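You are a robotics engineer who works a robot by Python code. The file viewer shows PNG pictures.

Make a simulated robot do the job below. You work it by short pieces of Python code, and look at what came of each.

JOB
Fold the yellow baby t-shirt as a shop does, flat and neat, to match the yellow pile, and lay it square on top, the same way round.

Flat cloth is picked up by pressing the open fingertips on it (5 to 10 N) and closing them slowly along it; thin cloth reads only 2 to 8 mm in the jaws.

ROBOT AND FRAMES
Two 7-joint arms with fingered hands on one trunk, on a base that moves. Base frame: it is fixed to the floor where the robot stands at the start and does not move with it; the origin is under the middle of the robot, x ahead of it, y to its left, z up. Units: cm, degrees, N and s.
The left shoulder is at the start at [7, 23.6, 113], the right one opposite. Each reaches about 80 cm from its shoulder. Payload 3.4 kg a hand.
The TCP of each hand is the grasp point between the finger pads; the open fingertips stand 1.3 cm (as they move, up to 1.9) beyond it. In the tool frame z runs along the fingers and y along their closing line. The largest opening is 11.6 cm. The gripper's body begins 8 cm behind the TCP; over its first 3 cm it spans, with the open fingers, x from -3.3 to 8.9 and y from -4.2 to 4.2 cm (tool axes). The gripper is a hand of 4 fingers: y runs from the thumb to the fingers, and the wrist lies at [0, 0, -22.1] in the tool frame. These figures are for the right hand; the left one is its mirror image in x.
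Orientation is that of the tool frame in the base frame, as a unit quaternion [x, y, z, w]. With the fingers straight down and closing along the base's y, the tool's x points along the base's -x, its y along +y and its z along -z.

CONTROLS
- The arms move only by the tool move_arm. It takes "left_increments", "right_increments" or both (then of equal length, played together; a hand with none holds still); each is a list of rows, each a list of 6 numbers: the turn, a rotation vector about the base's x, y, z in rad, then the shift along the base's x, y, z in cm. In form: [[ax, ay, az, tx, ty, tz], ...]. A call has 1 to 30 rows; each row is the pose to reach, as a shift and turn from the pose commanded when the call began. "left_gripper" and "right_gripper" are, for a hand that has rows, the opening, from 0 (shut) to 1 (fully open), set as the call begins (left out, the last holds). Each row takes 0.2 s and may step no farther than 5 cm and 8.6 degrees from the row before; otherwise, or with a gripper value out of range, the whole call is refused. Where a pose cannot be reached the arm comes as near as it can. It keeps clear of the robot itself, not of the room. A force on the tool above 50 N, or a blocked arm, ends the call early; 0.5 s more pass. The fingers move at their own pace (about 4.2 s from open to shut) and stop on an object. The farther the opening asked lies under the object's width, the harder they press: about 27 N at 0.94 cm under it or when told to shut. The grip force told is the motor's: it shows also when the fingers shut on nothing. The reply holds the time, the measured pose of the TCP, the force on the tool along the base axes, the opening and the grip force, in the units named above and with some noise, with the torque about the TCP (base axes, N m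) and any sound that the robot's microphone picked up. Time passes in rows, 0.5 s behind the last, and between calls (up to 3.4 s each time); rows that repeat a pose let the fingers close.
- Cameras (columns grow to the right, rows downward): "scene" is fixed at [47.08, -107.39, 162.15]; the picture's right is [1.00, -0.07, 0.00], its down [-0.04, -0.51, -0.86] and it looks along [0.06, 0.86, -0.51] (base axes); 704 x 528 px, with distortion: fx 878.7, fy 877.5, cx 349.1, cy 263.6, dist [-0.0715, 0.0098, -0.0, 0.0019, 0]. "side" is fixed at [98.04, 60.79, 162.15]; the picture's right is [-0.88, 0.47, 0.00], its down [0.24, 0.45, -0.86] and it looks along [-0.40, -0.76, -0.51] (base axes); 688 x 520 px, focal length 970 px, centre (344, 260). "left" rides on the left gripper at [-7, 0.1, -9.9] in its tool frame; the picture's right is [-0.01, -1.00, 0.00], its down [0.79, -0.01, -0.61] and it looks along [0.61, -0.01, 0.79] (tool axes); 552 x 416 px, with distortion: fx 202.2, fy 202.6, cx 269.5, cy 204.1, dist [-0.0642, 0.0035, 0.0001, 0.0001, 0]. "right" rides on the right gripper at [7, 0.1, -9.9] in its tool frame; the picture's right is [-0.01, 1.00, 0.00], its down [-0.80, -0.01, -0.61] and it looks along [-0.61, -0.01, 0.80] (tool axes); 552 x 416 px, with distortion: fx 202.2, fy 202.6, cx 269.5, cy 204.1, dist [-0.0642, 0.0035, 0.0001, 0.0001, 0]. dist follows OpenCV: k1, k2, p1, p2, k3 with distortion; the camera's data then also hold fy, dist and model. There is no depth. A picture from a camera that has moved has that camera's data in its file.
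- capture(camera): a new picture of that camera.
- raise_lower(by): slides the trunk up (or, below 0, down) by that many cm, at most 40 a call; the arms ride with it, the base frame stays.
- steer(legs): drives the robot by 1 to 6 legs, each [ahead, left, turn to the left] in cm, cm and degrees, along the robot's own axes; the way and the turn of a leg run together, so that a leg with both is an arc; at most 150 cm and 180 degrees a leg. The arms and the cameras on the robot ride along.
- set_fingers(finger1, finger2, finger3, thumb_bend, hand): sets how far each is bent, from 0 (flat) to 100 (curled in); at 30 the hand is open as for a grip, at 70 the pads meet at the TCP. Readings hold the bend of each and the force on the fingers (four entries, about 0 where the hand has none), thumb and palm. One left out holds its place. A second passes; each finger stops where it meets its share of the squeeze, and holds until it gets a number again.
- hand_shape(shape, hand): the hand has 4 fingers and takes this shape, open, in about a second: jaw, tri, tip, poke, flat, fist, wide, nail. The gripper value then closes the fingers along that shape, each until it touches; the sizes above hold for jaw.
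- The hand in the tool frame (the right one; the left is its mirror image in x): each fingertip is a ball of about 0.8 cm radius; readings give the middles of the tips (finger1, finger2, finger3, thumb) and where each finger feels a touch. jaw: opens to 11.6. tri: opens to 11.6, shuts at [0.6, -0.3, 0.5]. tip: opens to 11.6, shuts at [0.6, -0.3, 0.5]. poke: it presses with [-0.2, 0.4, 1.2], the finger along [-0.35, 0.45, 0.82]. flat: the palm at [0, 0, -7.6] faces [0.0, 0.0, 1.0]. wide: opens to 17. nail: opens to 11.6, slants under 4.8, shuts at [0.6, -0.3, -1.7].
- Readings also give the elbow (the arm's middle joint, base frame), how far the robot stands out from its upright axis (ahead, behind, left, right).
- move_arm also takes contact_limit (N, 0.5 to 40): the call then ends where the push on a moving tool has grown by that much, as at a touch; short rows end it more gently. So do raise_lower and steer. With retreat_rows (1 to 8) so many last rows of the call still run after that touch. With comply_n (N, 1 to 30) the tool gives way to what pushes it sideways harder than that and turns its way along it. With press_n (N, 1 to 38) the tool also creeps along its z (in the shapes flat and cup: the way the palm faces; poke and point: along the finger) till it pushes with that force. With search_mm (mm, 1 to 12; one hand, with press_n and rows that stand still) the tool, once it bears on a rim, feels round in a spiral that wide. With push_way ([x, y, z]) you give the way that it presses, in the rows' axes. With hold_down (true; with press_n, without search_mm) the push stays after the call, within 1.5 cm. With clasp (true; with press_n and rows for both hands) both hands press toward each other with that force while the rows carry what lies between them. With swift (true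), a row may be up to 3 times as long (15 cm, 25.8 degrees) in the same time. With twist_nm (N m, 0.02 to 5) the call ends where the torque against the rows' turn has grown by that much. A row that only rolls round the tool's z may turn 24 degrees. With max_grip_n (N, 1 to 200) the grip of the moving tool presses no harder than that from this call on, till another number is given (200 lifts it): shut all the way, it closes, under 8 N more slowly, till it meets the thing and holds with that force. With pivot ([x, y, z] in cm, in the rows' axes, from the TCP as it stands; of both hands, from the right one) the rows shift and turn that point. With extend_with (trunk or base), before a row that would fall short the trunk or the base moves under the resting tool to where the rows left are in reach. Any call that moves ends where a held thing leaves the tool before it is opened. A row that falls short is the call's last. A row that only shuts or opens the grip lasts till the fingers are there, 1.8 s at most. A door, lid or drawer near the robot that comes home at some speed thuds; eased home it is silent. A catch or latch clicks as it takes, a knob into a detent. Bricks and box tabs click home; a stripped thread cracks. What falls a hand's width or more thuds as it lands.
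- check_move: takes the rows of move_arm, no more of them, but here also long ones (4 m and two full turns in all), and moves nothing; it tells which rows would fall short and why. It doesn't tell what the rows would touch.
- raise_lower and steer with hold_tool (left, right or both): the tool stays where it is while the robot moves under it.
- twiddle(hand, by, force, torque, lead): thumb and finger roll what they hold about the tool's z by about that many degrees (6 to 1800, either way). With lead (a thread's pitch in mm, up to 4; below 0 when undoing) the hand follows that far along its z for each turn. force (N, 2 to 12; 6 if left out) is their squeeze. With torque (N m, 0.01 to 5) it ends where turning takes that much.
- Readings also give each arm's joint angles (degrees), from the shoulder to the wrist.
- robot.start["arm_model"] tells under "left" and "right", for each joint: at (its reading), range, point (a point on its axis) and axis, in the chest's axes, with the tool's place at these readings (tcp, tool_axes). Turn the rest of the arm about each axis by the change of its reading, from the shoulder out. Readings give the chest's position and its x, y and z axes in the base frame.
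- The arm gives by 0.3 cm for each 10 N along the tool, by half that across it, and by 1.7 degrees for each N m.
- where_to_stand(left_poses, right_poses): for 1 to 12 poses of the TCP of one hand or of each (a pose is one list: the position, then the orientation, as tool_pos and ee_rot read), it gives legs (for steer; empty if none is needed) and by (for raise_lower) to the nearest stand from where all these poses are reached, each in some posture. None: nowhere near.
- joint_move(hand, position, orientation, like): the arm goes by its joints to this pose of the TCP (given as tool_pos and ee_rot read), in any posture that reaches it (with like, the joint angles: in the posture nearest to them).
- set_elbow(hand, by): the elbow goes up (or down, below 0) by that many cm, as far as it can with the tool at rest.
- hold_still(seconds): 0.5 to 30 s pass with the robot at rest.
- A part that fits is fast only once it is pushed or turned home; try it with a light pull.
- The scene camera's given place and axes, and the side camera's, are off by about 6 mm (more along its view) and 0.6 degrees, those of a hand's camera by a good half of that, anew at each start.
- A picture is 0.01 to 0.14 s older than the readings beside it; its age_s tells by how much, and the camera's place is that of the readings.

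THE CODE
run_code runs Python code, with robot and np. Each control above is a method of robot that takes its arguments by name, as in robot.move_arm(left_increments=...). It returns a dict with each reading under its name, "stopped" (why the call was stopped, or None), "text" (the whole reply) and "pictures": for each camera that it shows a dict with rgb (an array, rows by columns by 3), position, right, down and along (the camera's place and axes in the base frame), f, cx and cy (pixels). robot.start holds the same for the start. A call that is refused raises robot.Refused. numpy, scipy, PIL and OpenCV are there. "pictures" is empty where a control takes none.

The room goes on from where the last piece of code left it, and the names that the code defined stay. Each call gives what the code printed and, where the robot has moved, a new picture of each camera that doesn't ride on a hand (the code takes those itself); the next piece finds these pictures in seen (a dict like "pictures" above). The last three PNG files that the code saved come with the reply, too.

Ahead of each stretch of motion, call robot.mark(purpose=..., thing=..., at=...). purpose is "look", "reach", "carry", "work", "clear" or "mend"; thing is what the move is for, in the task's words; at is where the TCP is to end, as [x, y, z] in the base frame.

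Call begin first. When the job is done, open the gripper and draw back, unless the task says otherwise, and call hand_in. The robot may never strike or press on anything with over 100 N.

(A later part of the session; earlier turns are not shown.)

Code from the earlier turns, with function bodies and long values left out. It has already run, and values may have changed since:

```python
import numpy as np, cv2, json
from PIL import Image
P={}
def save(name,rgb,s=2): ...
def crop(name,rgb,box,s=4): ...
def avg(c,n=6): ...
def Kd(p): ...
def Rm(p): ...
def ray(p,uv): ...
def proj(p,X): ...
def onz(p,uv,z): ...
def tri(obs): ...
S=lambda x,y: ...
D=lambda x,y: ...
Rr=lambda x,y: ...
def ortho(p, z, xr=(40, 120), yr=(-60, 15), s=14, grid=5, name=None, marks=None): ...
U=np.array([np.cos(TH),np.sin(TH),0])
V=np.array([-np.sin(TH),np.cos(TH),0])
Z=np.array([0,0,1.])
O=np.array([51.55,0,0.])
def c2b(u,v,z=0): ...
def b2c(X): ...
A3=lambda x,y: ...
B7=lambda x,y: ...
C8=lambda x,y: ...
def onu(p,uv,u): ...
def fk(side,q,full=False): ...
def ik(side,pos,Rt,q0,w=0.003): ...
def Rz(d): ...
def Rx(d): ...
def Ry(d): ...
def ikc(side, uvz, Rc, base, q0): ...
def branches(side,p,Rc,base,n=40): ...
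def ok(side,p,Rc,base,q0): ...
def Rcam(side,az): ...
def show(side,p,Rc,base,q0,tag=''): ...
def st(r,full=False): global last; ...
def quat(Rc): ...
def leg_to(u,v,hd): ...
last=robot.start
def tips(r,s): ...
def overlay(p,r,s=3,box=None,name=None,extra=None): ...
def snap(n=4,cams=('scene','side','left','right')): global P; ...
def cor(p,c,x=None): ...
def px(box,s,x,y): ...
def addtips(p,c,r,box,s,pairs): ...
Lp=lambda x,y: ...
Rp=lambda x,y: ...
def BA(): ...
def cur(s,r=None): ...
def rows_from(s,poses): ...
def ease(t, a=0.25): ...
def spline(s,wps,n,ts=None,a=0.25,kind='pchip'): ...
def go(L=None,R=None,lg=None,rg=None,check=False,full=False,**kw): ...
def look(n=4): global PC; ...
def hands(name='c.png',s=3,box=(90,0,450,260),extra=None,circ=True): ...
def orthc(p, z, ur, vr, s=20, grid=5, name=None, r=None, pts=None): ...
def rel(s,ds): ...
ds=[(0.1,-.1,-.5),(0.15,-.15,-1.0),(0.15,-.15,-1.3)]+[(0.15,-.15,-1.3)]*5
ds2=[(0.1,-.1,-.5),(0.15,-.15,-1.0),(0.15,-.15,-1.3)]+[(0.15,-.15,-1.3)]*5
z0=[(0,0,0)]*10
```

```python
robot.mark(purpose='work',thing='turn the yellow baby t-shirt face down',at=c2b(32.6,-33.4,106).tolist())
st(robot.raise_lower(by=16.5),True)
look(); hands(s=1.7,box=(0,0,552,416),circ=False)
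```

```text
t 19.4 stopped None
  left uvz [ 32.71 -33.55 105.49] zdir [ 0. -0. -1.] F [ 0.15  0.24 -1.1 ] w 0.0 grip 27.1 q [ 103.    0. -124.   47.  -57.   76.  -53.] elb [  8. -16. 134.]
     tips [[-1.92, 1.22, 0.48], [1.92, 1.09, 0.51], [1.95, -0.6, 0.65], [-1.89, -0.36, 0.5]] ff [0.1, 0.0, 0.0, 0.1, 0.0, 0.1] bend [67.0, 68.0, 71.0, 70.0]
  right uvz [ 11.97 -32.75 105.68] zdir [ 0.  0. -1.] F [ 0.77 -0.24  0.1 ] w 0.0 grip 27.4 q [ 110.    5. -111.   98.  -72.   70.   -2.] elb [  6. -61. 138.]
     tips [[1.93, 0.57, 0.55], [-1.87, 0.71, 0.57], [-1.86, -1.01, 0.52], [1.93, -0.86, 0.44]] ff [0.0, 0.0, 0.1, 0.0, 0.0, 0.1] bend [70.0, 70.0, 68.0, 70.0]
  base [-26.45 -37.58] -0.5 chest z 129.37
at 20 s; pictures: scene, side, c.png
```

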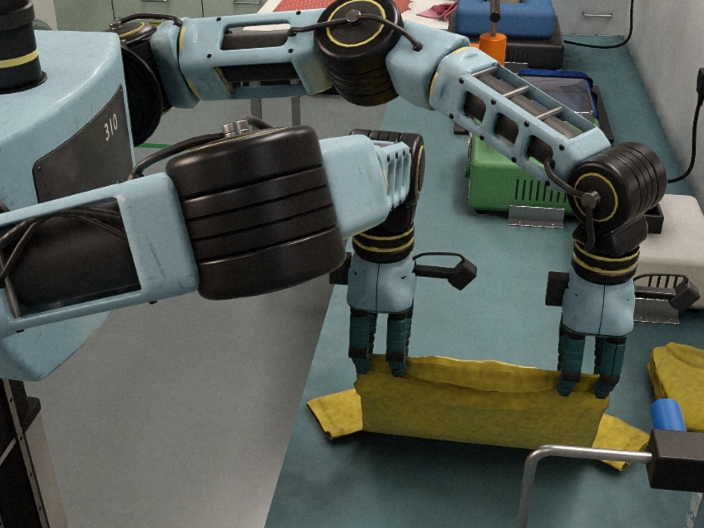

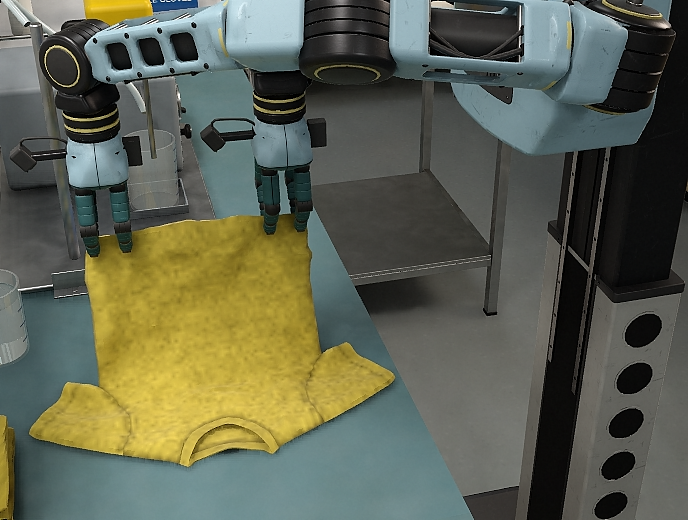

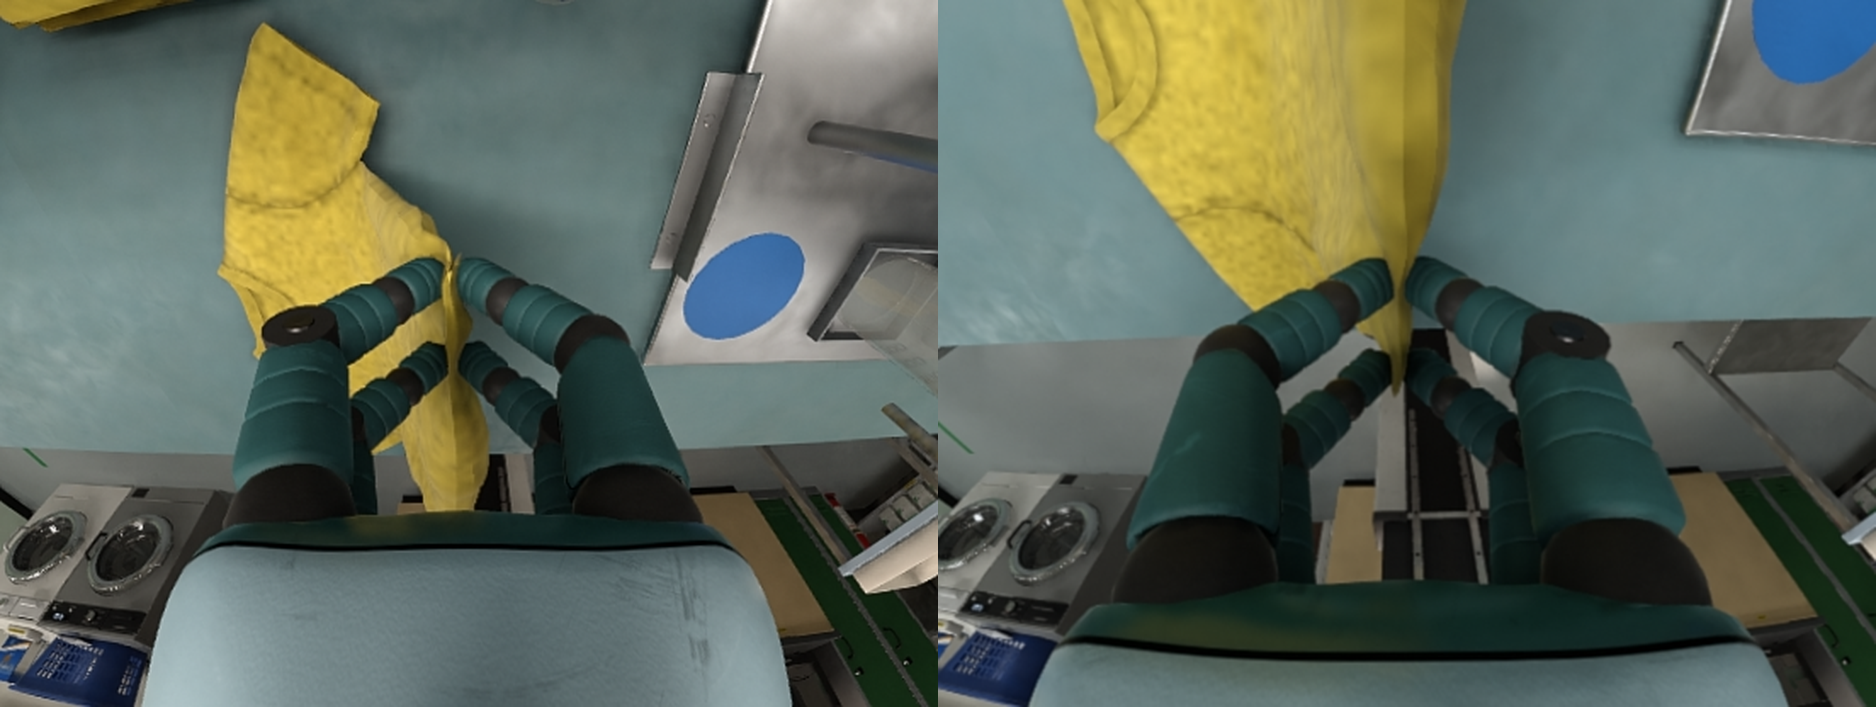

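```python
pl,Rl=cur('left');pr,Rr_=cur('right')
d=np.array([-3,2.0,18.8])
robot.mark(purpose='work',thing='turn the yellow baby t-shirt face down',at=c2b(*(pl+d)).tolist())
go(spline('left',[(pl+d,Rl)],10),spline('right',[(pr+d,Rr_)],10))
if last['stopped'] is None and cur('left')[0][2]>123:
    robot.mark(purpose='carry',thing='yellow baby t-shirt, to the free counter',at=c2b(32,-10,124).tolist())
    st(robot.steer(legs=[leg_to(-24.5,-16,0)]))
look(); hands(s=1.7,box=(0,0,552,416),circ=False)
```

```text
t 22.0 stopped None
  left uvz [ 29.75 -31.44 124.38] zdir [ 0. -0. -1.] F [ 0.06 -0.29 -1.2 ] w 0.0 grip 27.0 q [ 121.    6. -115.   52.  -53.   94.  -52.] elb [  5. -14. 143.]
  right uvz [  8.92 -30.67 124.47] zdir [ 0.  0. -1.] F [ 0.87  0.7  -0.7 ] w 0.0 grip 26.7 q [125.   4. -93.  90. -56.  90.  -4.] elb [  3. -61. 145.]
  base [-26.45 -37.58] -0.5 chest z 129.5
  >> ["left joints allow a turn about the tool's z of: [120.0, -230.0]", "right joints allow a turn about the tool's z of: [210.0, -170.0]"]
t 24.2 stopped None
  left uvz [ 31.56  -9.71 124.36] zdir [ 0. -0. -1.] F [ 0.06 -0.29 -0.5 ] w 0.0 grip 27.3 q [ 121.    7. -115.   52.  -53.   94.  -52.] elb [  6.   8. 143.]
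  right uvz [ 10.72  -9.19 124.47] zdir [ 0. -0. -1.] F [0.71 0.05 0.1 ] w 0.0 grip 26.8 q [125.   4. -93.  90. -56.  90.  -4.] elb [  5. -39. 145.]
  base [-24.49 -16.87] 0.0 chest z 129.5
at 25 s; pictures: scene, side, c.png
```

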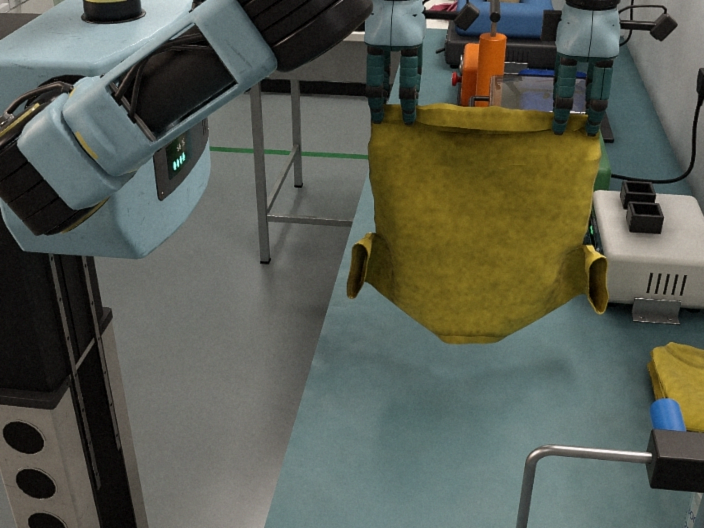

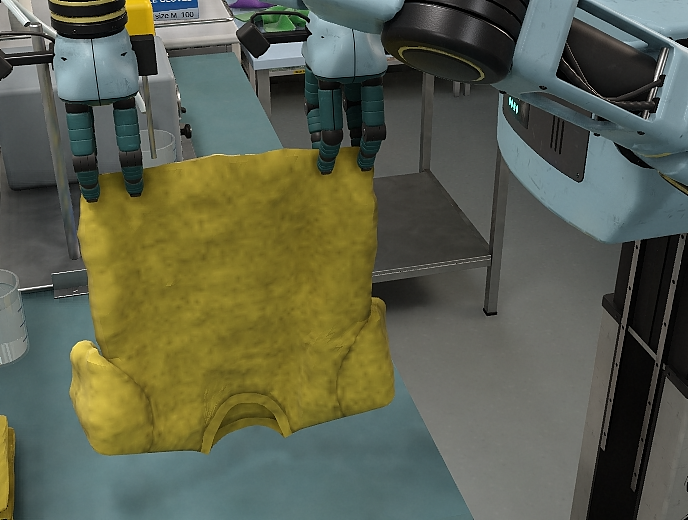

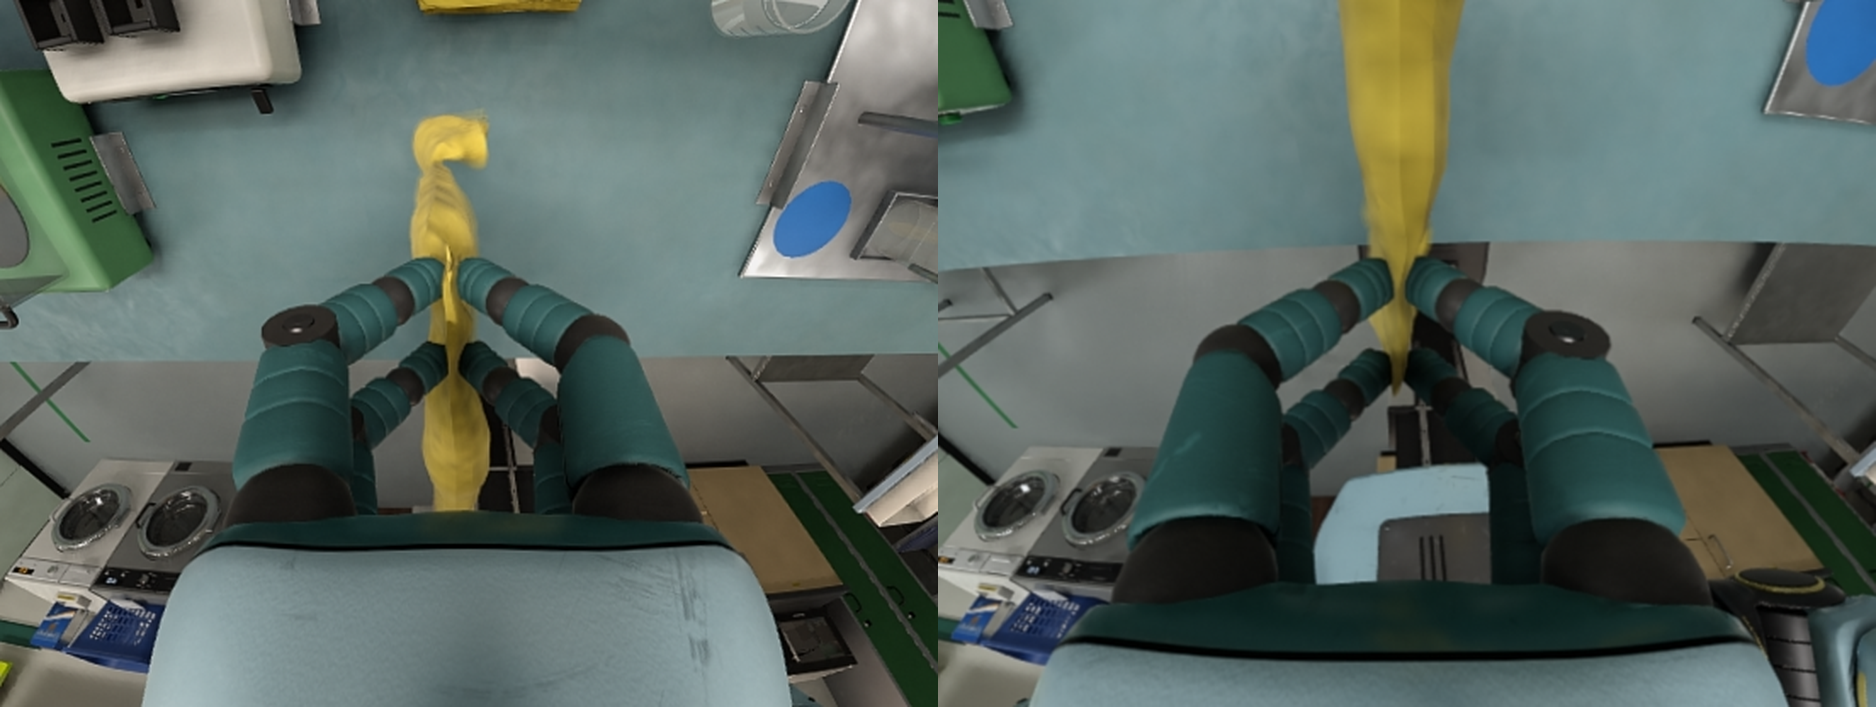

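```python
def onv(p,uv,v):
    o,d=ray(p,uv); t=(v-b2c(o)[1])/(d@V); return b2c(o+t*d)
look(2)
crop('a.png',P['scene']['rgb'],(330,200,630,370),4)
print(onv(PC['scene'],(468,343),-9.4),onv(PC['side'],(206,453),-9.4),onv(PC['side'],(290,437),-9.4))
print(b2c(tri([(PC['scene'],(443,341)),(PC['side'],(290,437))])[0]),b2c(tri([(PC['scene'],(494,342)),(PC['side'],(206,453))])[0]))
VA=-16.9
pl,Rl=cur('left');pr,Rr_=cur('right');c0=(pl+pr)/2;half=np.linalg.norm((pl-pr)[:2])/2;a0=np.degrees(np.arctan2(*(pl-pr)[[1,0]]))
print(c0,half,a0)
n=22;L=[];R=[]
for t in ease(np.arange(1,n+1)/n,0.35):
    a=a0+(90-a0)*t; c=c0+(np.array([42,VA,122.8])-c0)*np.array([t**1.4,t,t**3])
    e=np.array([np.cos(np.radians(a)),np.sin(np.radians(a)),0])
    T=Rz(a)@Rx(22*t**1.5)@Rz(-a)
    L.append((c+half*e,T@Rz((a-a0)+1.0*t*0)@Rl));R.append((c-half*e,T@Rz(a-a0)@Rr_))
print(L[-1][1][:,2],L[-1][1][:,0],R[-1][1][:,0])
go(L,R,check=True);
```

```text
[21.48 -9.4  91.62] [25.85 -9.4  91.46] [16.73 -9.4  91.53]
[17.45 -9.24 91.64] [25.41 -9.   91.79]
[ 21.14  -9.45 124.41] 10.421771682396425 -1.4362392999070768
[-0.37  0.   -0.93] [-0.01 -1.   -0.  ] [0.01 1.   0.  ]
left hand would fall short: row 10, 11, 12, 13, 14, 15, 16, 17, 18, 19, 20, 21, 22 (row 10: the arm is stretched; short by 1.1 cm and 7.0 degrees; no clear posture reaches the last pose from here; it does with the base 20.0 cm ahead and 0.0 to the left; with extend_with the robot looks for a place from which the rows are in reach)
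right hand would fall short: row 15, 16, 17, 18, 19, 20, 21, 22 (row 15: joint 6 at its end (1 is at the shoulder); short by 0.6 cm and 1.0 degrees; no clear posture reaches the last pose from here; it does with the base 20.0 cm ahead and 0.0 to the left; with extend_with the robot looks for a place from which the rows are in reach)
left fingertips at the last pose, as now bent (base frame): [[90.2, -13.5, 122.8], [89.5, -17.2, 122.7], [91.0, -17.6, 122.0], [91.7, -13.8, 122.2]]
right fingertips at the last pose, as now bent (base frame): [[87.3, -34.2, 122.0], [86.6, -37.9, 122.0], [85.1, -37.6, 122.7], [86.0, -33.9, 122.7]]
at 27 s; pictures: scene, side, a.png
```

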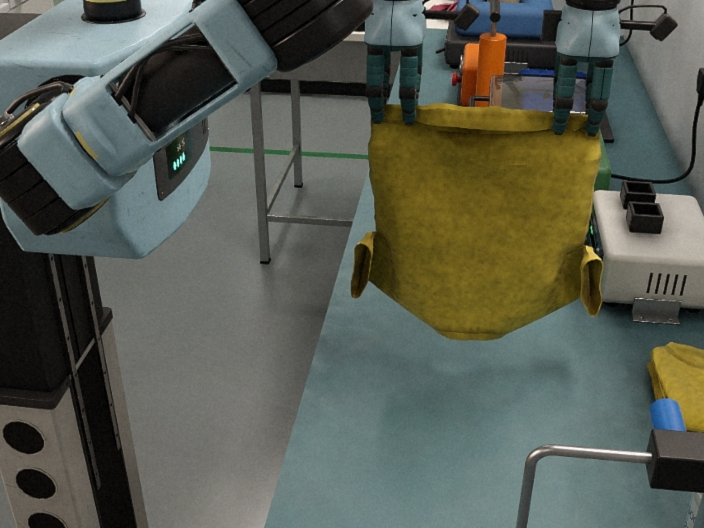

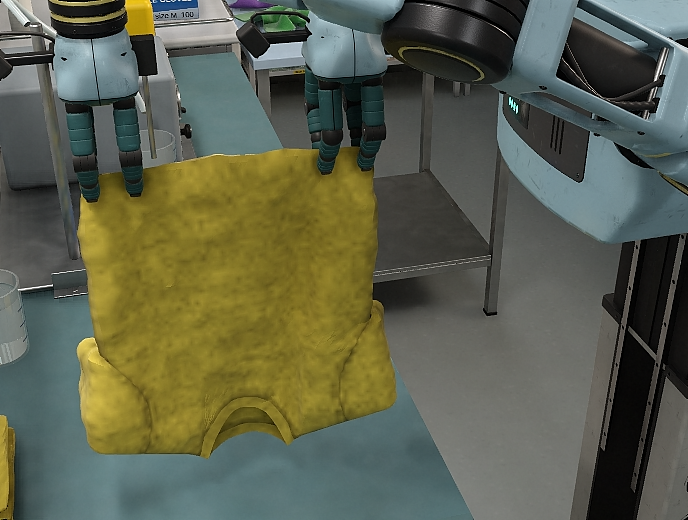

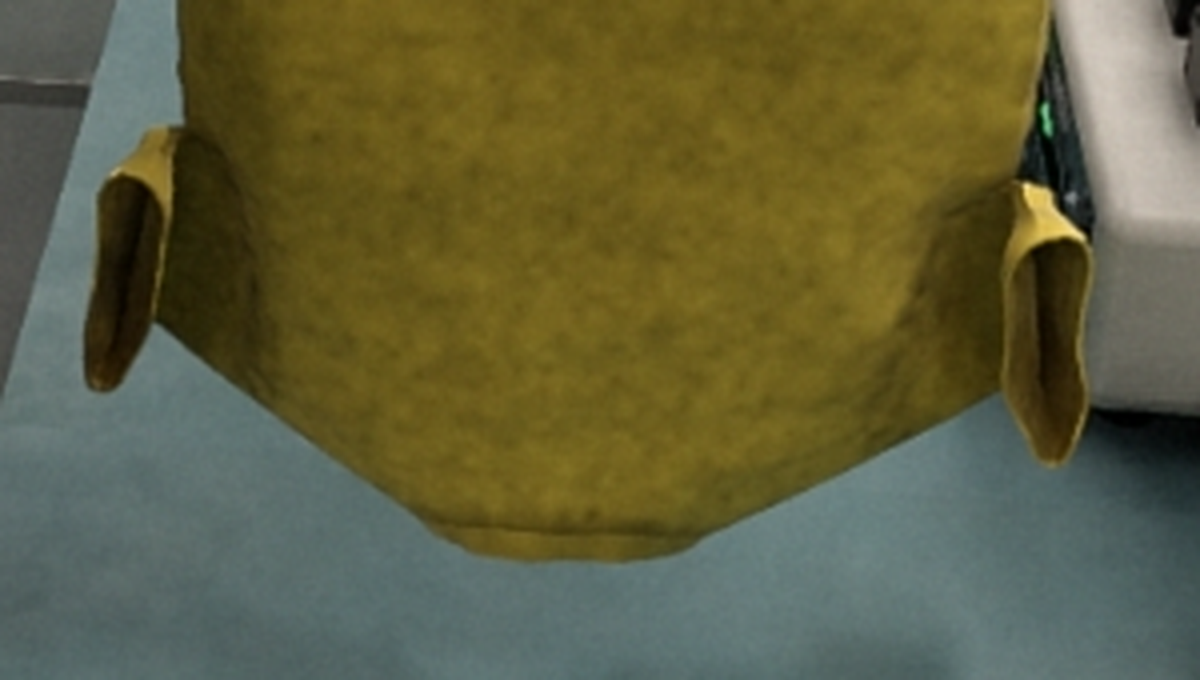

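```python
n=22;L=[];R=[]
for t in ease(np.arange(1,n+1)/n,0.35):
    a=a0+(90-a0)*t; c=c0+(np.array([41.5,VA,122.6])-c0)*np.array([t**1.4,t,t**3])
    e=np.array([np.cos(np.radians(a)),np.sin(np.radians(a)),0])
    T=Rz(a)@Rx(-22*t**1.2)@Rz(-a)
    L.append((c+half*e,T@Rz(a-a0)@Rl));R.append((c-half*e,T@Rz(a-a0)@Rr_))
print(L[-1][1][:,2])
r=go(L,R,check=True)
if 'every row is in reach' in r['text']:
    robot.mark(purpose='work',thing='turn the yellow baby t-shirt face down',at=c2b(*L[-1][0]).tolist())
    go(L,R)
    look(); hands(s=1.7,box=(0,0,552,416),circ=False)
```

```text
[ 0.38  0.   -0.93]
every row is in reach
left fingertips at the last pose, as now bent (base frame): [[90.1, -13.5, 121.7], [89.4, -17.2, 121.7], [90.9, -17.5, 122.2], [91.5, -13.8, 122.3]]
right fingertips at the last pose, as now bent (base frame): [[87.3, -34.2, 122.3], [86.5, -37.9, 122.3], [84.9, -37.6, 121.7], [85.9, -33.9, 121.8]]
t 32.2 stopped None
  left uvz [ 41.42  -6.67 122.61] zdir [ 0.37  0.   -0.93] F [ 0.16 -1.19 -0.3 ] w 0.0 grip 26.8 q [ 123.    8. -127.   54.  -60.   69.   36.] elb [  6.   9. 143.]
  right uvz [ 41.44 -27.57 122.63] zdir [ 0.38  0.   -0.93] F [0.98 0.22 0.7 ] w 0.0 grip 26.7 q [ 109.   16.  -97.   56.  -88.   82. -139.] elb [  8. -45. 138.]
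  base [-24.49 -16.87] 0.0 chest z 129.42
  >> ["left joints allow a turn about the tool's z of: [210.0, -140.0]", "right joints allow a turn about the tool's z of: [310.0, -30.0]"]
at 33 s; pictures: scene, side, c.png
```

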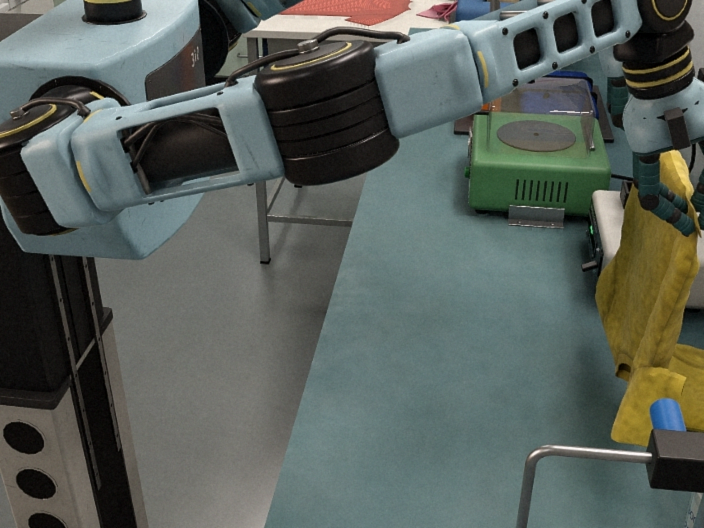

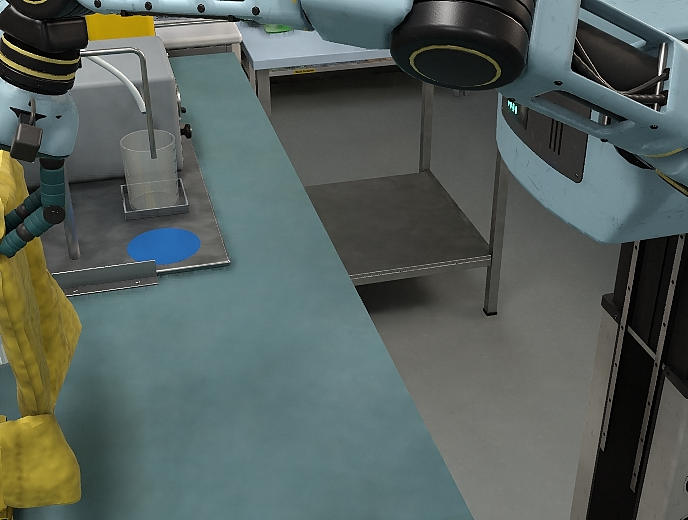

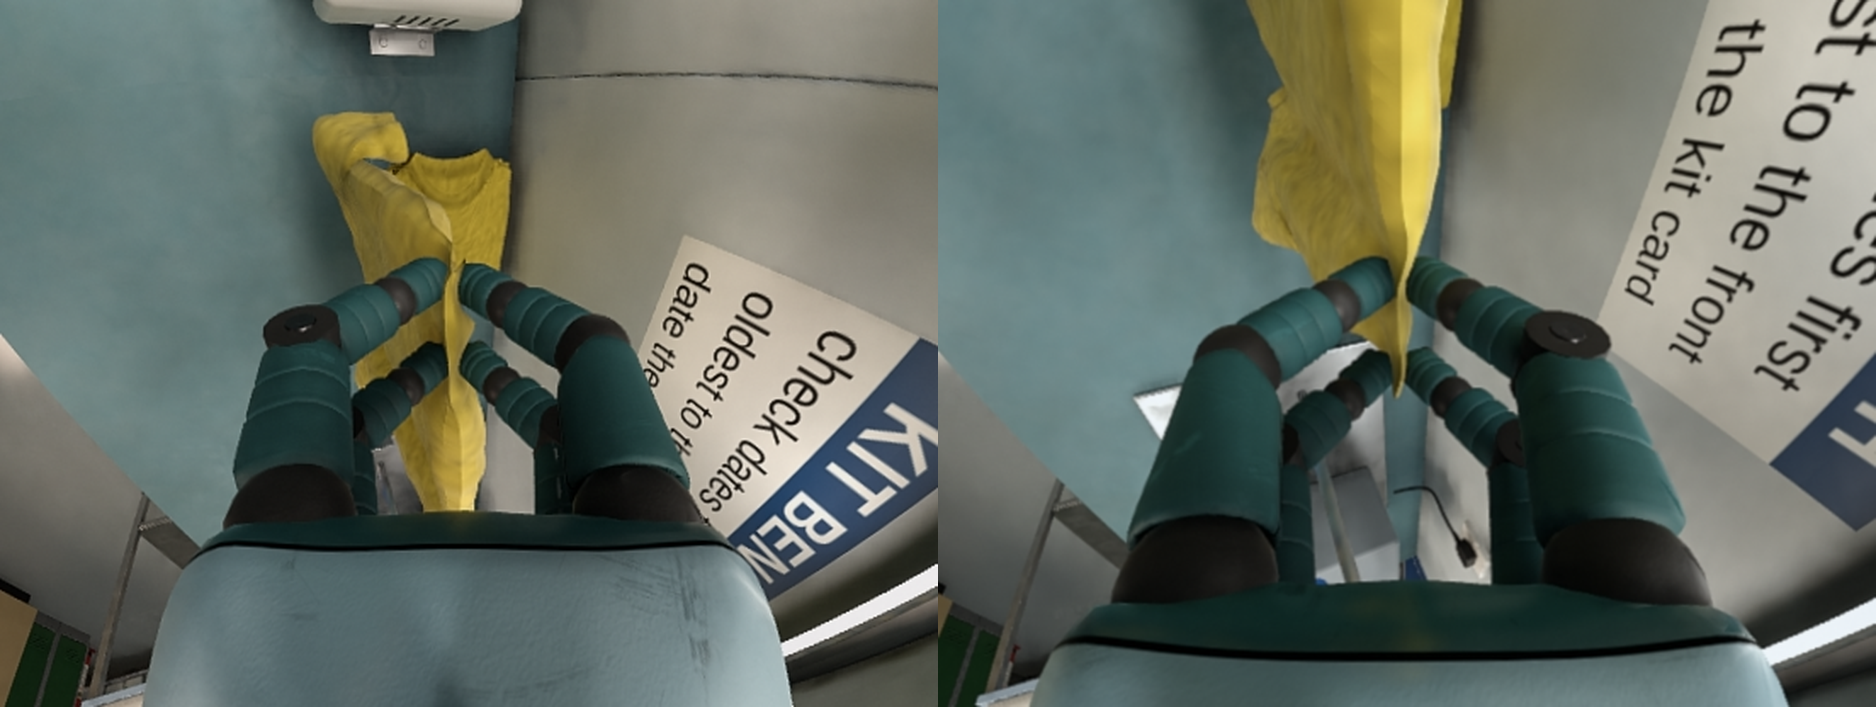

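```python
look(4); PILE1=dict(PC); PILE1raw=dict(P)
orthc(PC['left'],91.0,(40,66),(-28,2),35,2,name='a.png')
crop('b.png',P['left']['rgb'],(180,50,330,200),7)
pl,Rl=cur('left');pr,Rr_=cur('right')
def lay(s,p,R,n=26):
    w=[((36.5,p[1],119.0),R),((22,p[1],104.0),R),((11,p[1],93.6),R),((7.0,p[1],91.2),R)]
    return spline(s,w,n,a=0.15)
L=lay('left',pl,Rl);R=lay('right',pr,Rr_)
go(L,R,check=True);
```

```text
every row is in reach
left fingertips at the last pose, as now bent (base frame): [[56.6, -6.0, 90.3], [55.8, -9.8, 90.3], [57.3, -10.1, 90.8], [58.0, -6.6, 90.9]]
right fingertips at the last pose, as now bent (base frame): [[53.7, -26.8, 90.9], [52.9, -30.5, 90.9], [51.3, -30.1, 90.3], [52.2, -26.4, 90.4]]
at 33 s; pictures: scene, side, a.png, b.png
```

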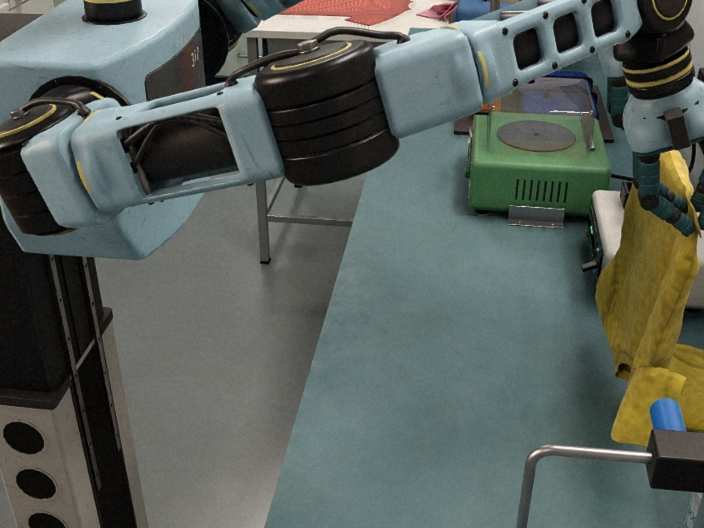

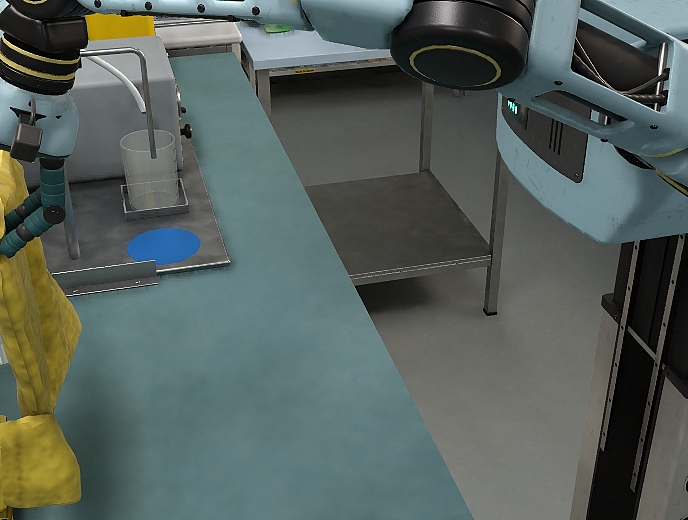

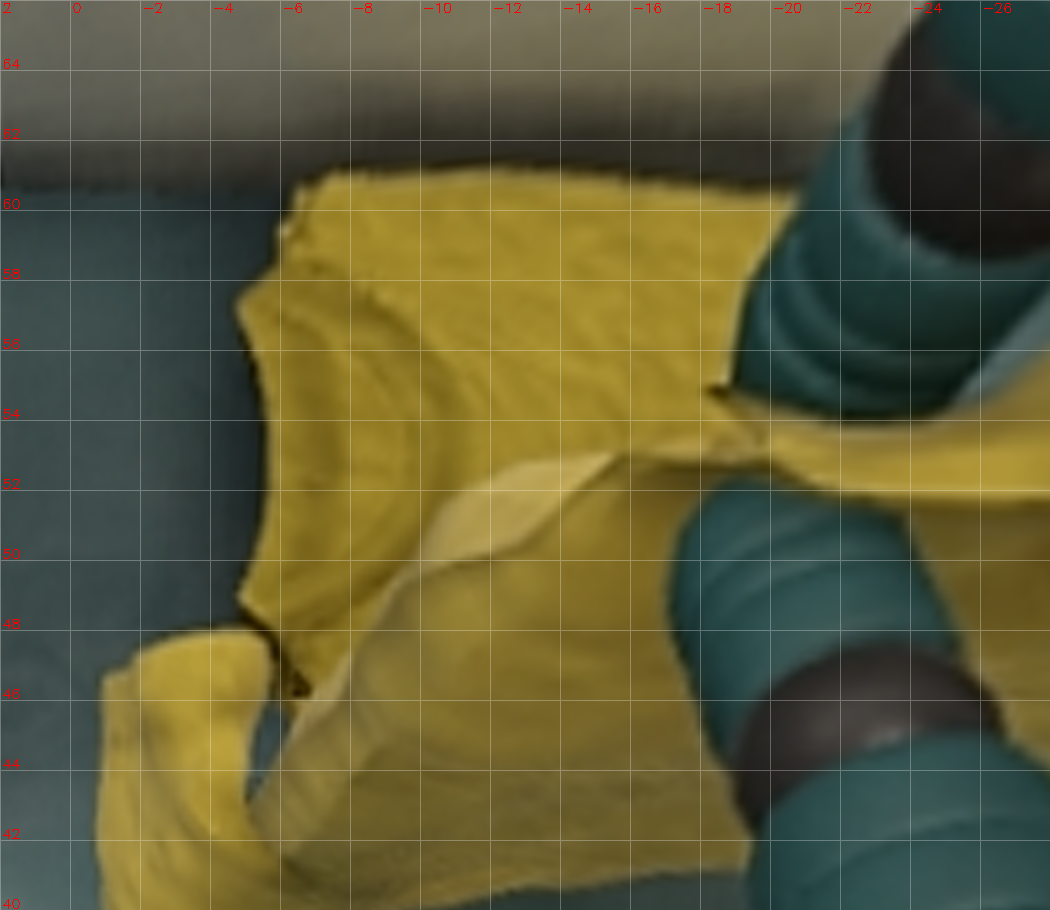

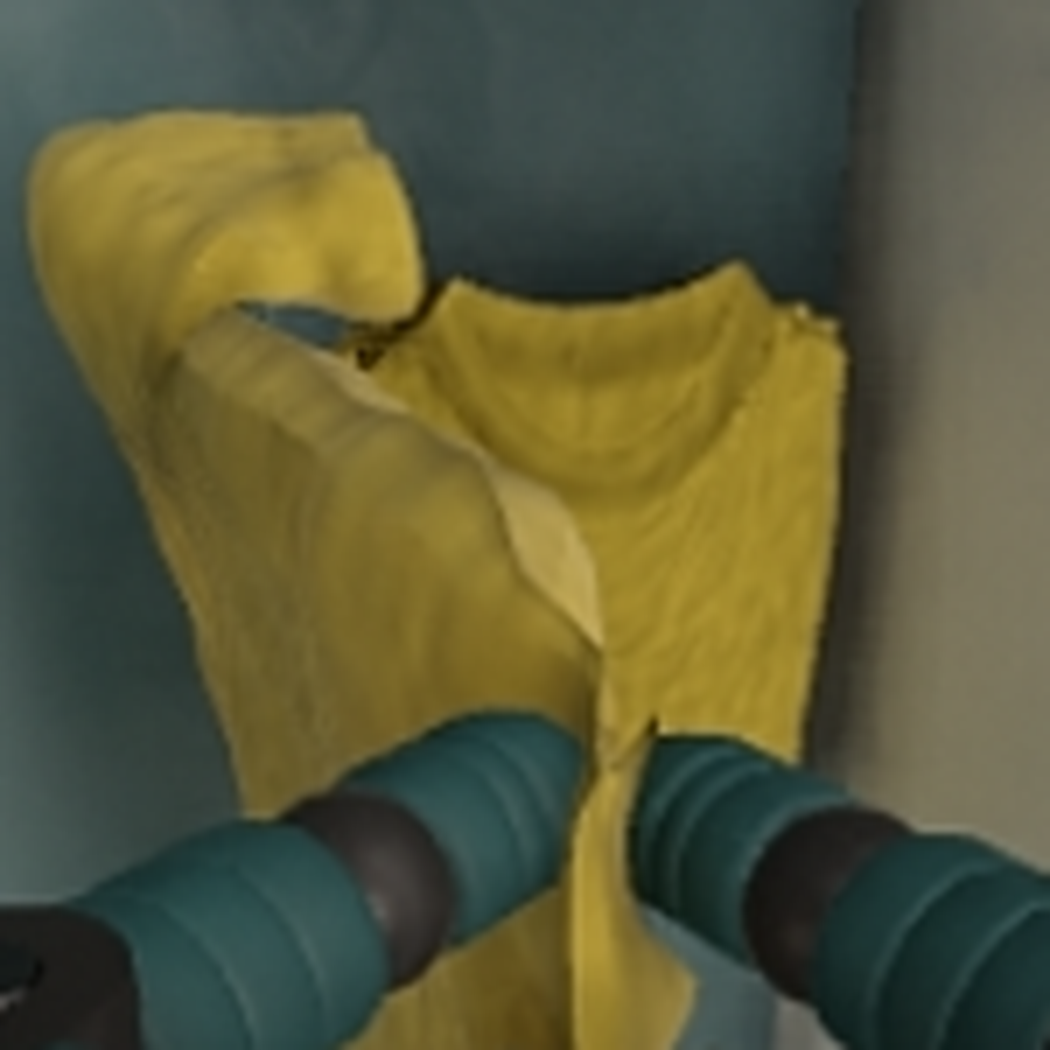

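```python
robot.mark(purpose='work',thing='lay the yellow baby t-shirt face down',at=c2b(*L[-1][0]).tolist())
go(L,R)
look(); hands(s=1.7,box=(0,0,552,416),circ=False)
def both(z=88.5,ur=(-3,50),vr=(-43,10),s=16,name='a.png',cams=('scene','side'),grid=5,pts=None):
    Image.fromarray(np.hstack([orthc(PC[c],z,ur,vr,s,grid,pts=pts) for c in cams])).save(name)
both()
```

```text
t 38.8 stopped None
  left uvz [ 7.05 -6.7  91.17] zdir [ 0.37  0.   -0.93] F [ 0.63 -0.99 -0.5 ] w 0.0 grip 26.3 q [  92.   26. -134.  134. -142.   71.  125.] elb [  8.  17. 128.]
  right uvz [  7.04 -27.53  91.15] zdir [ 0.37  0.   -0.93] F [ 0.68 -0.77  0.8 ] w 0.0 grip 27.7 q [  82.   36. -126.  136. -147.   76.  -64.] elb [  5. -54. 125.]
  base [-24.49 -16.87] 0.0 chest z 129.59
  >> ["left joints allow a turn about the tool's z of: [310.0, -90.0]", "right joints allow a turn about the tool's z of: [270.0, -130.0]"]
at 39 s; pictures: scene, side, c.png, a.png
```

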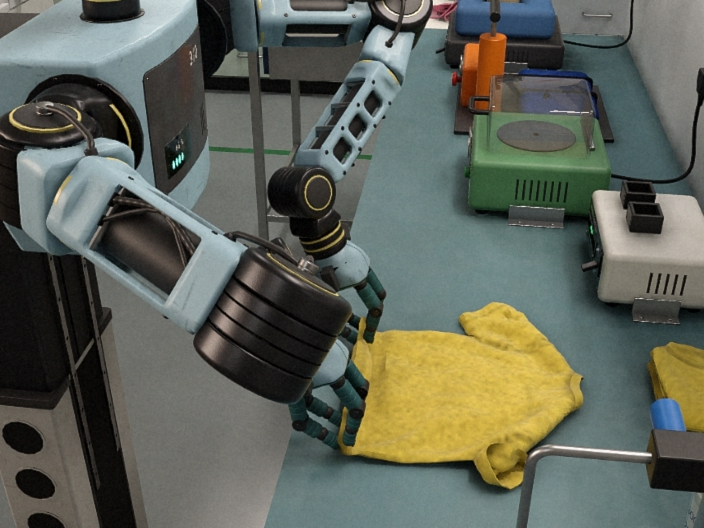

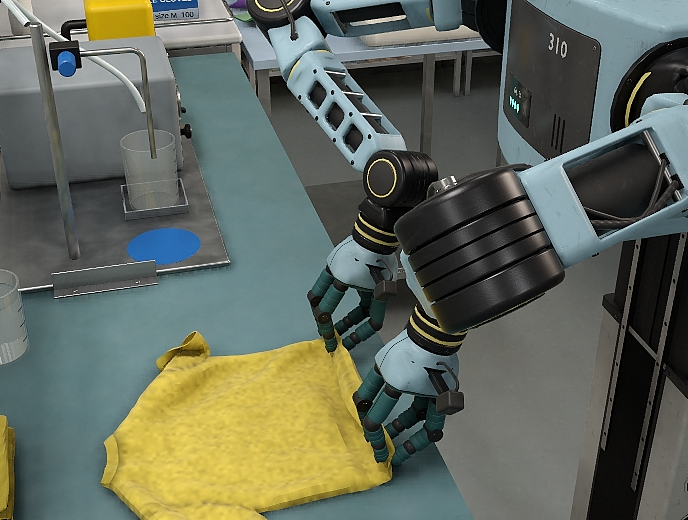

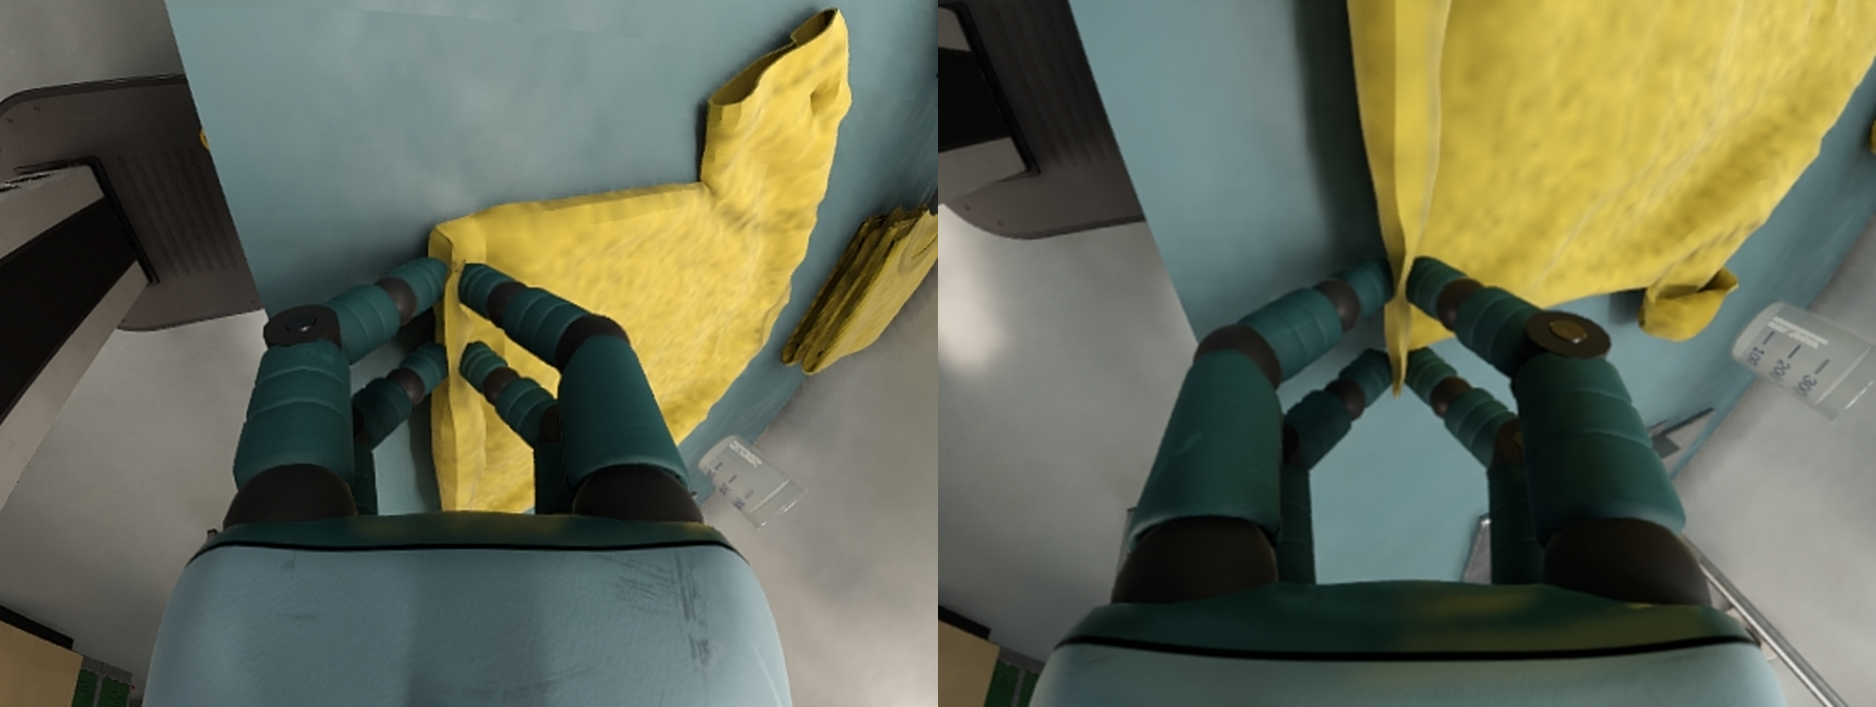

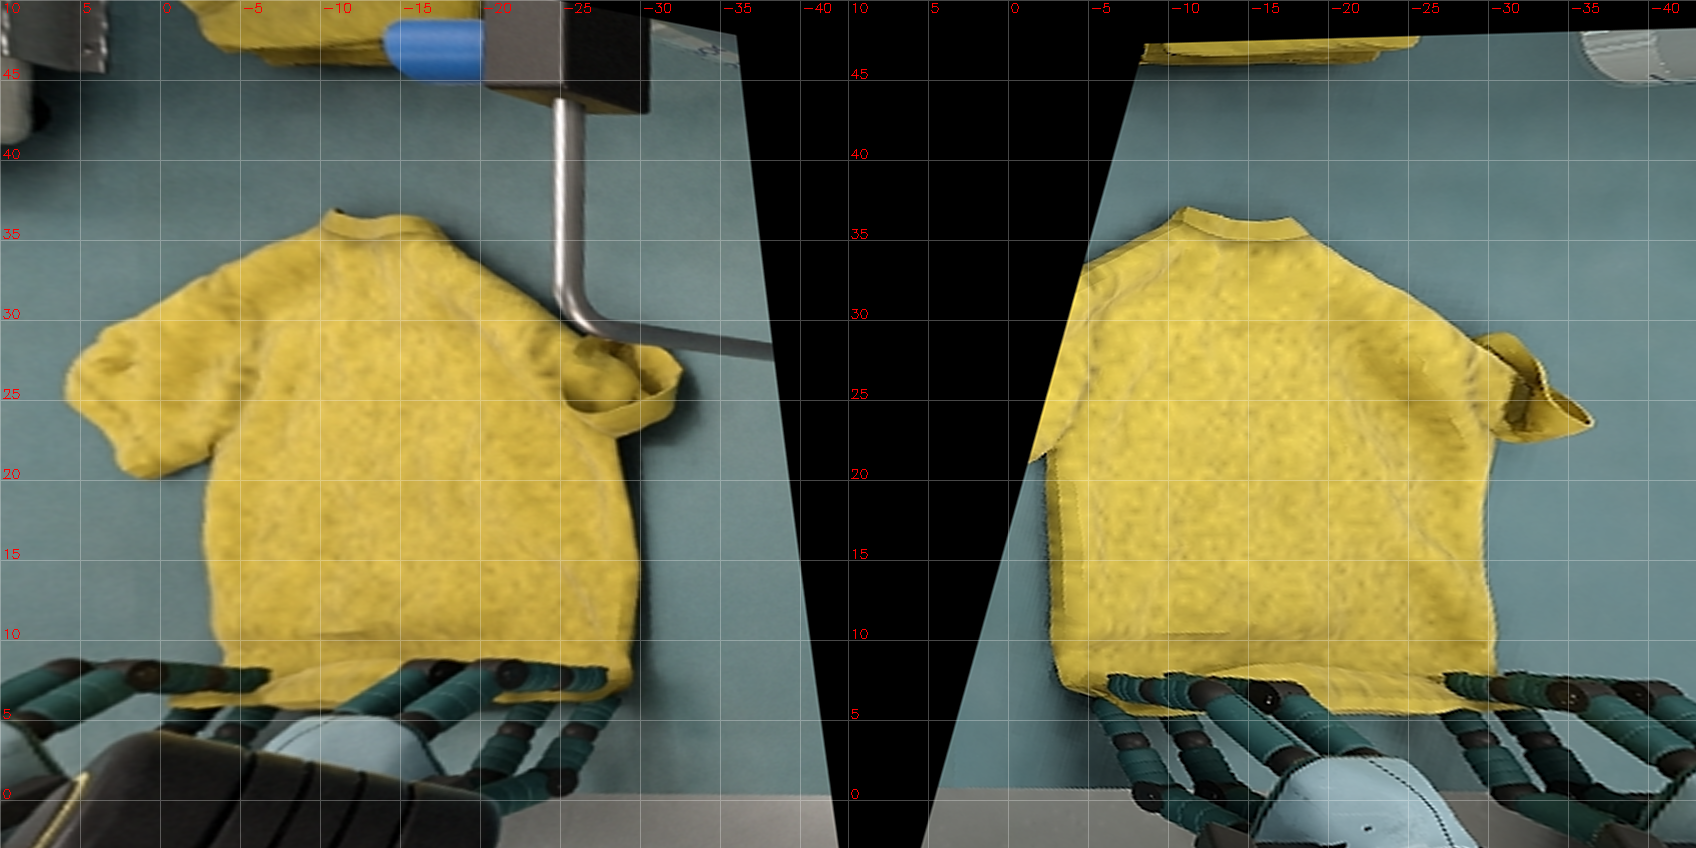

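```python
crop('a.png',P['scene']['rgb'],(330,285,600,505),5.5)
crop('b.png',P['side']['rgb'],(85,310,425,520),4.5)
hands(s=3.5,box=(290,0,552,290),circ=False)
```

```text
at 39 s; pictures: a.png, b.png, c.png
```

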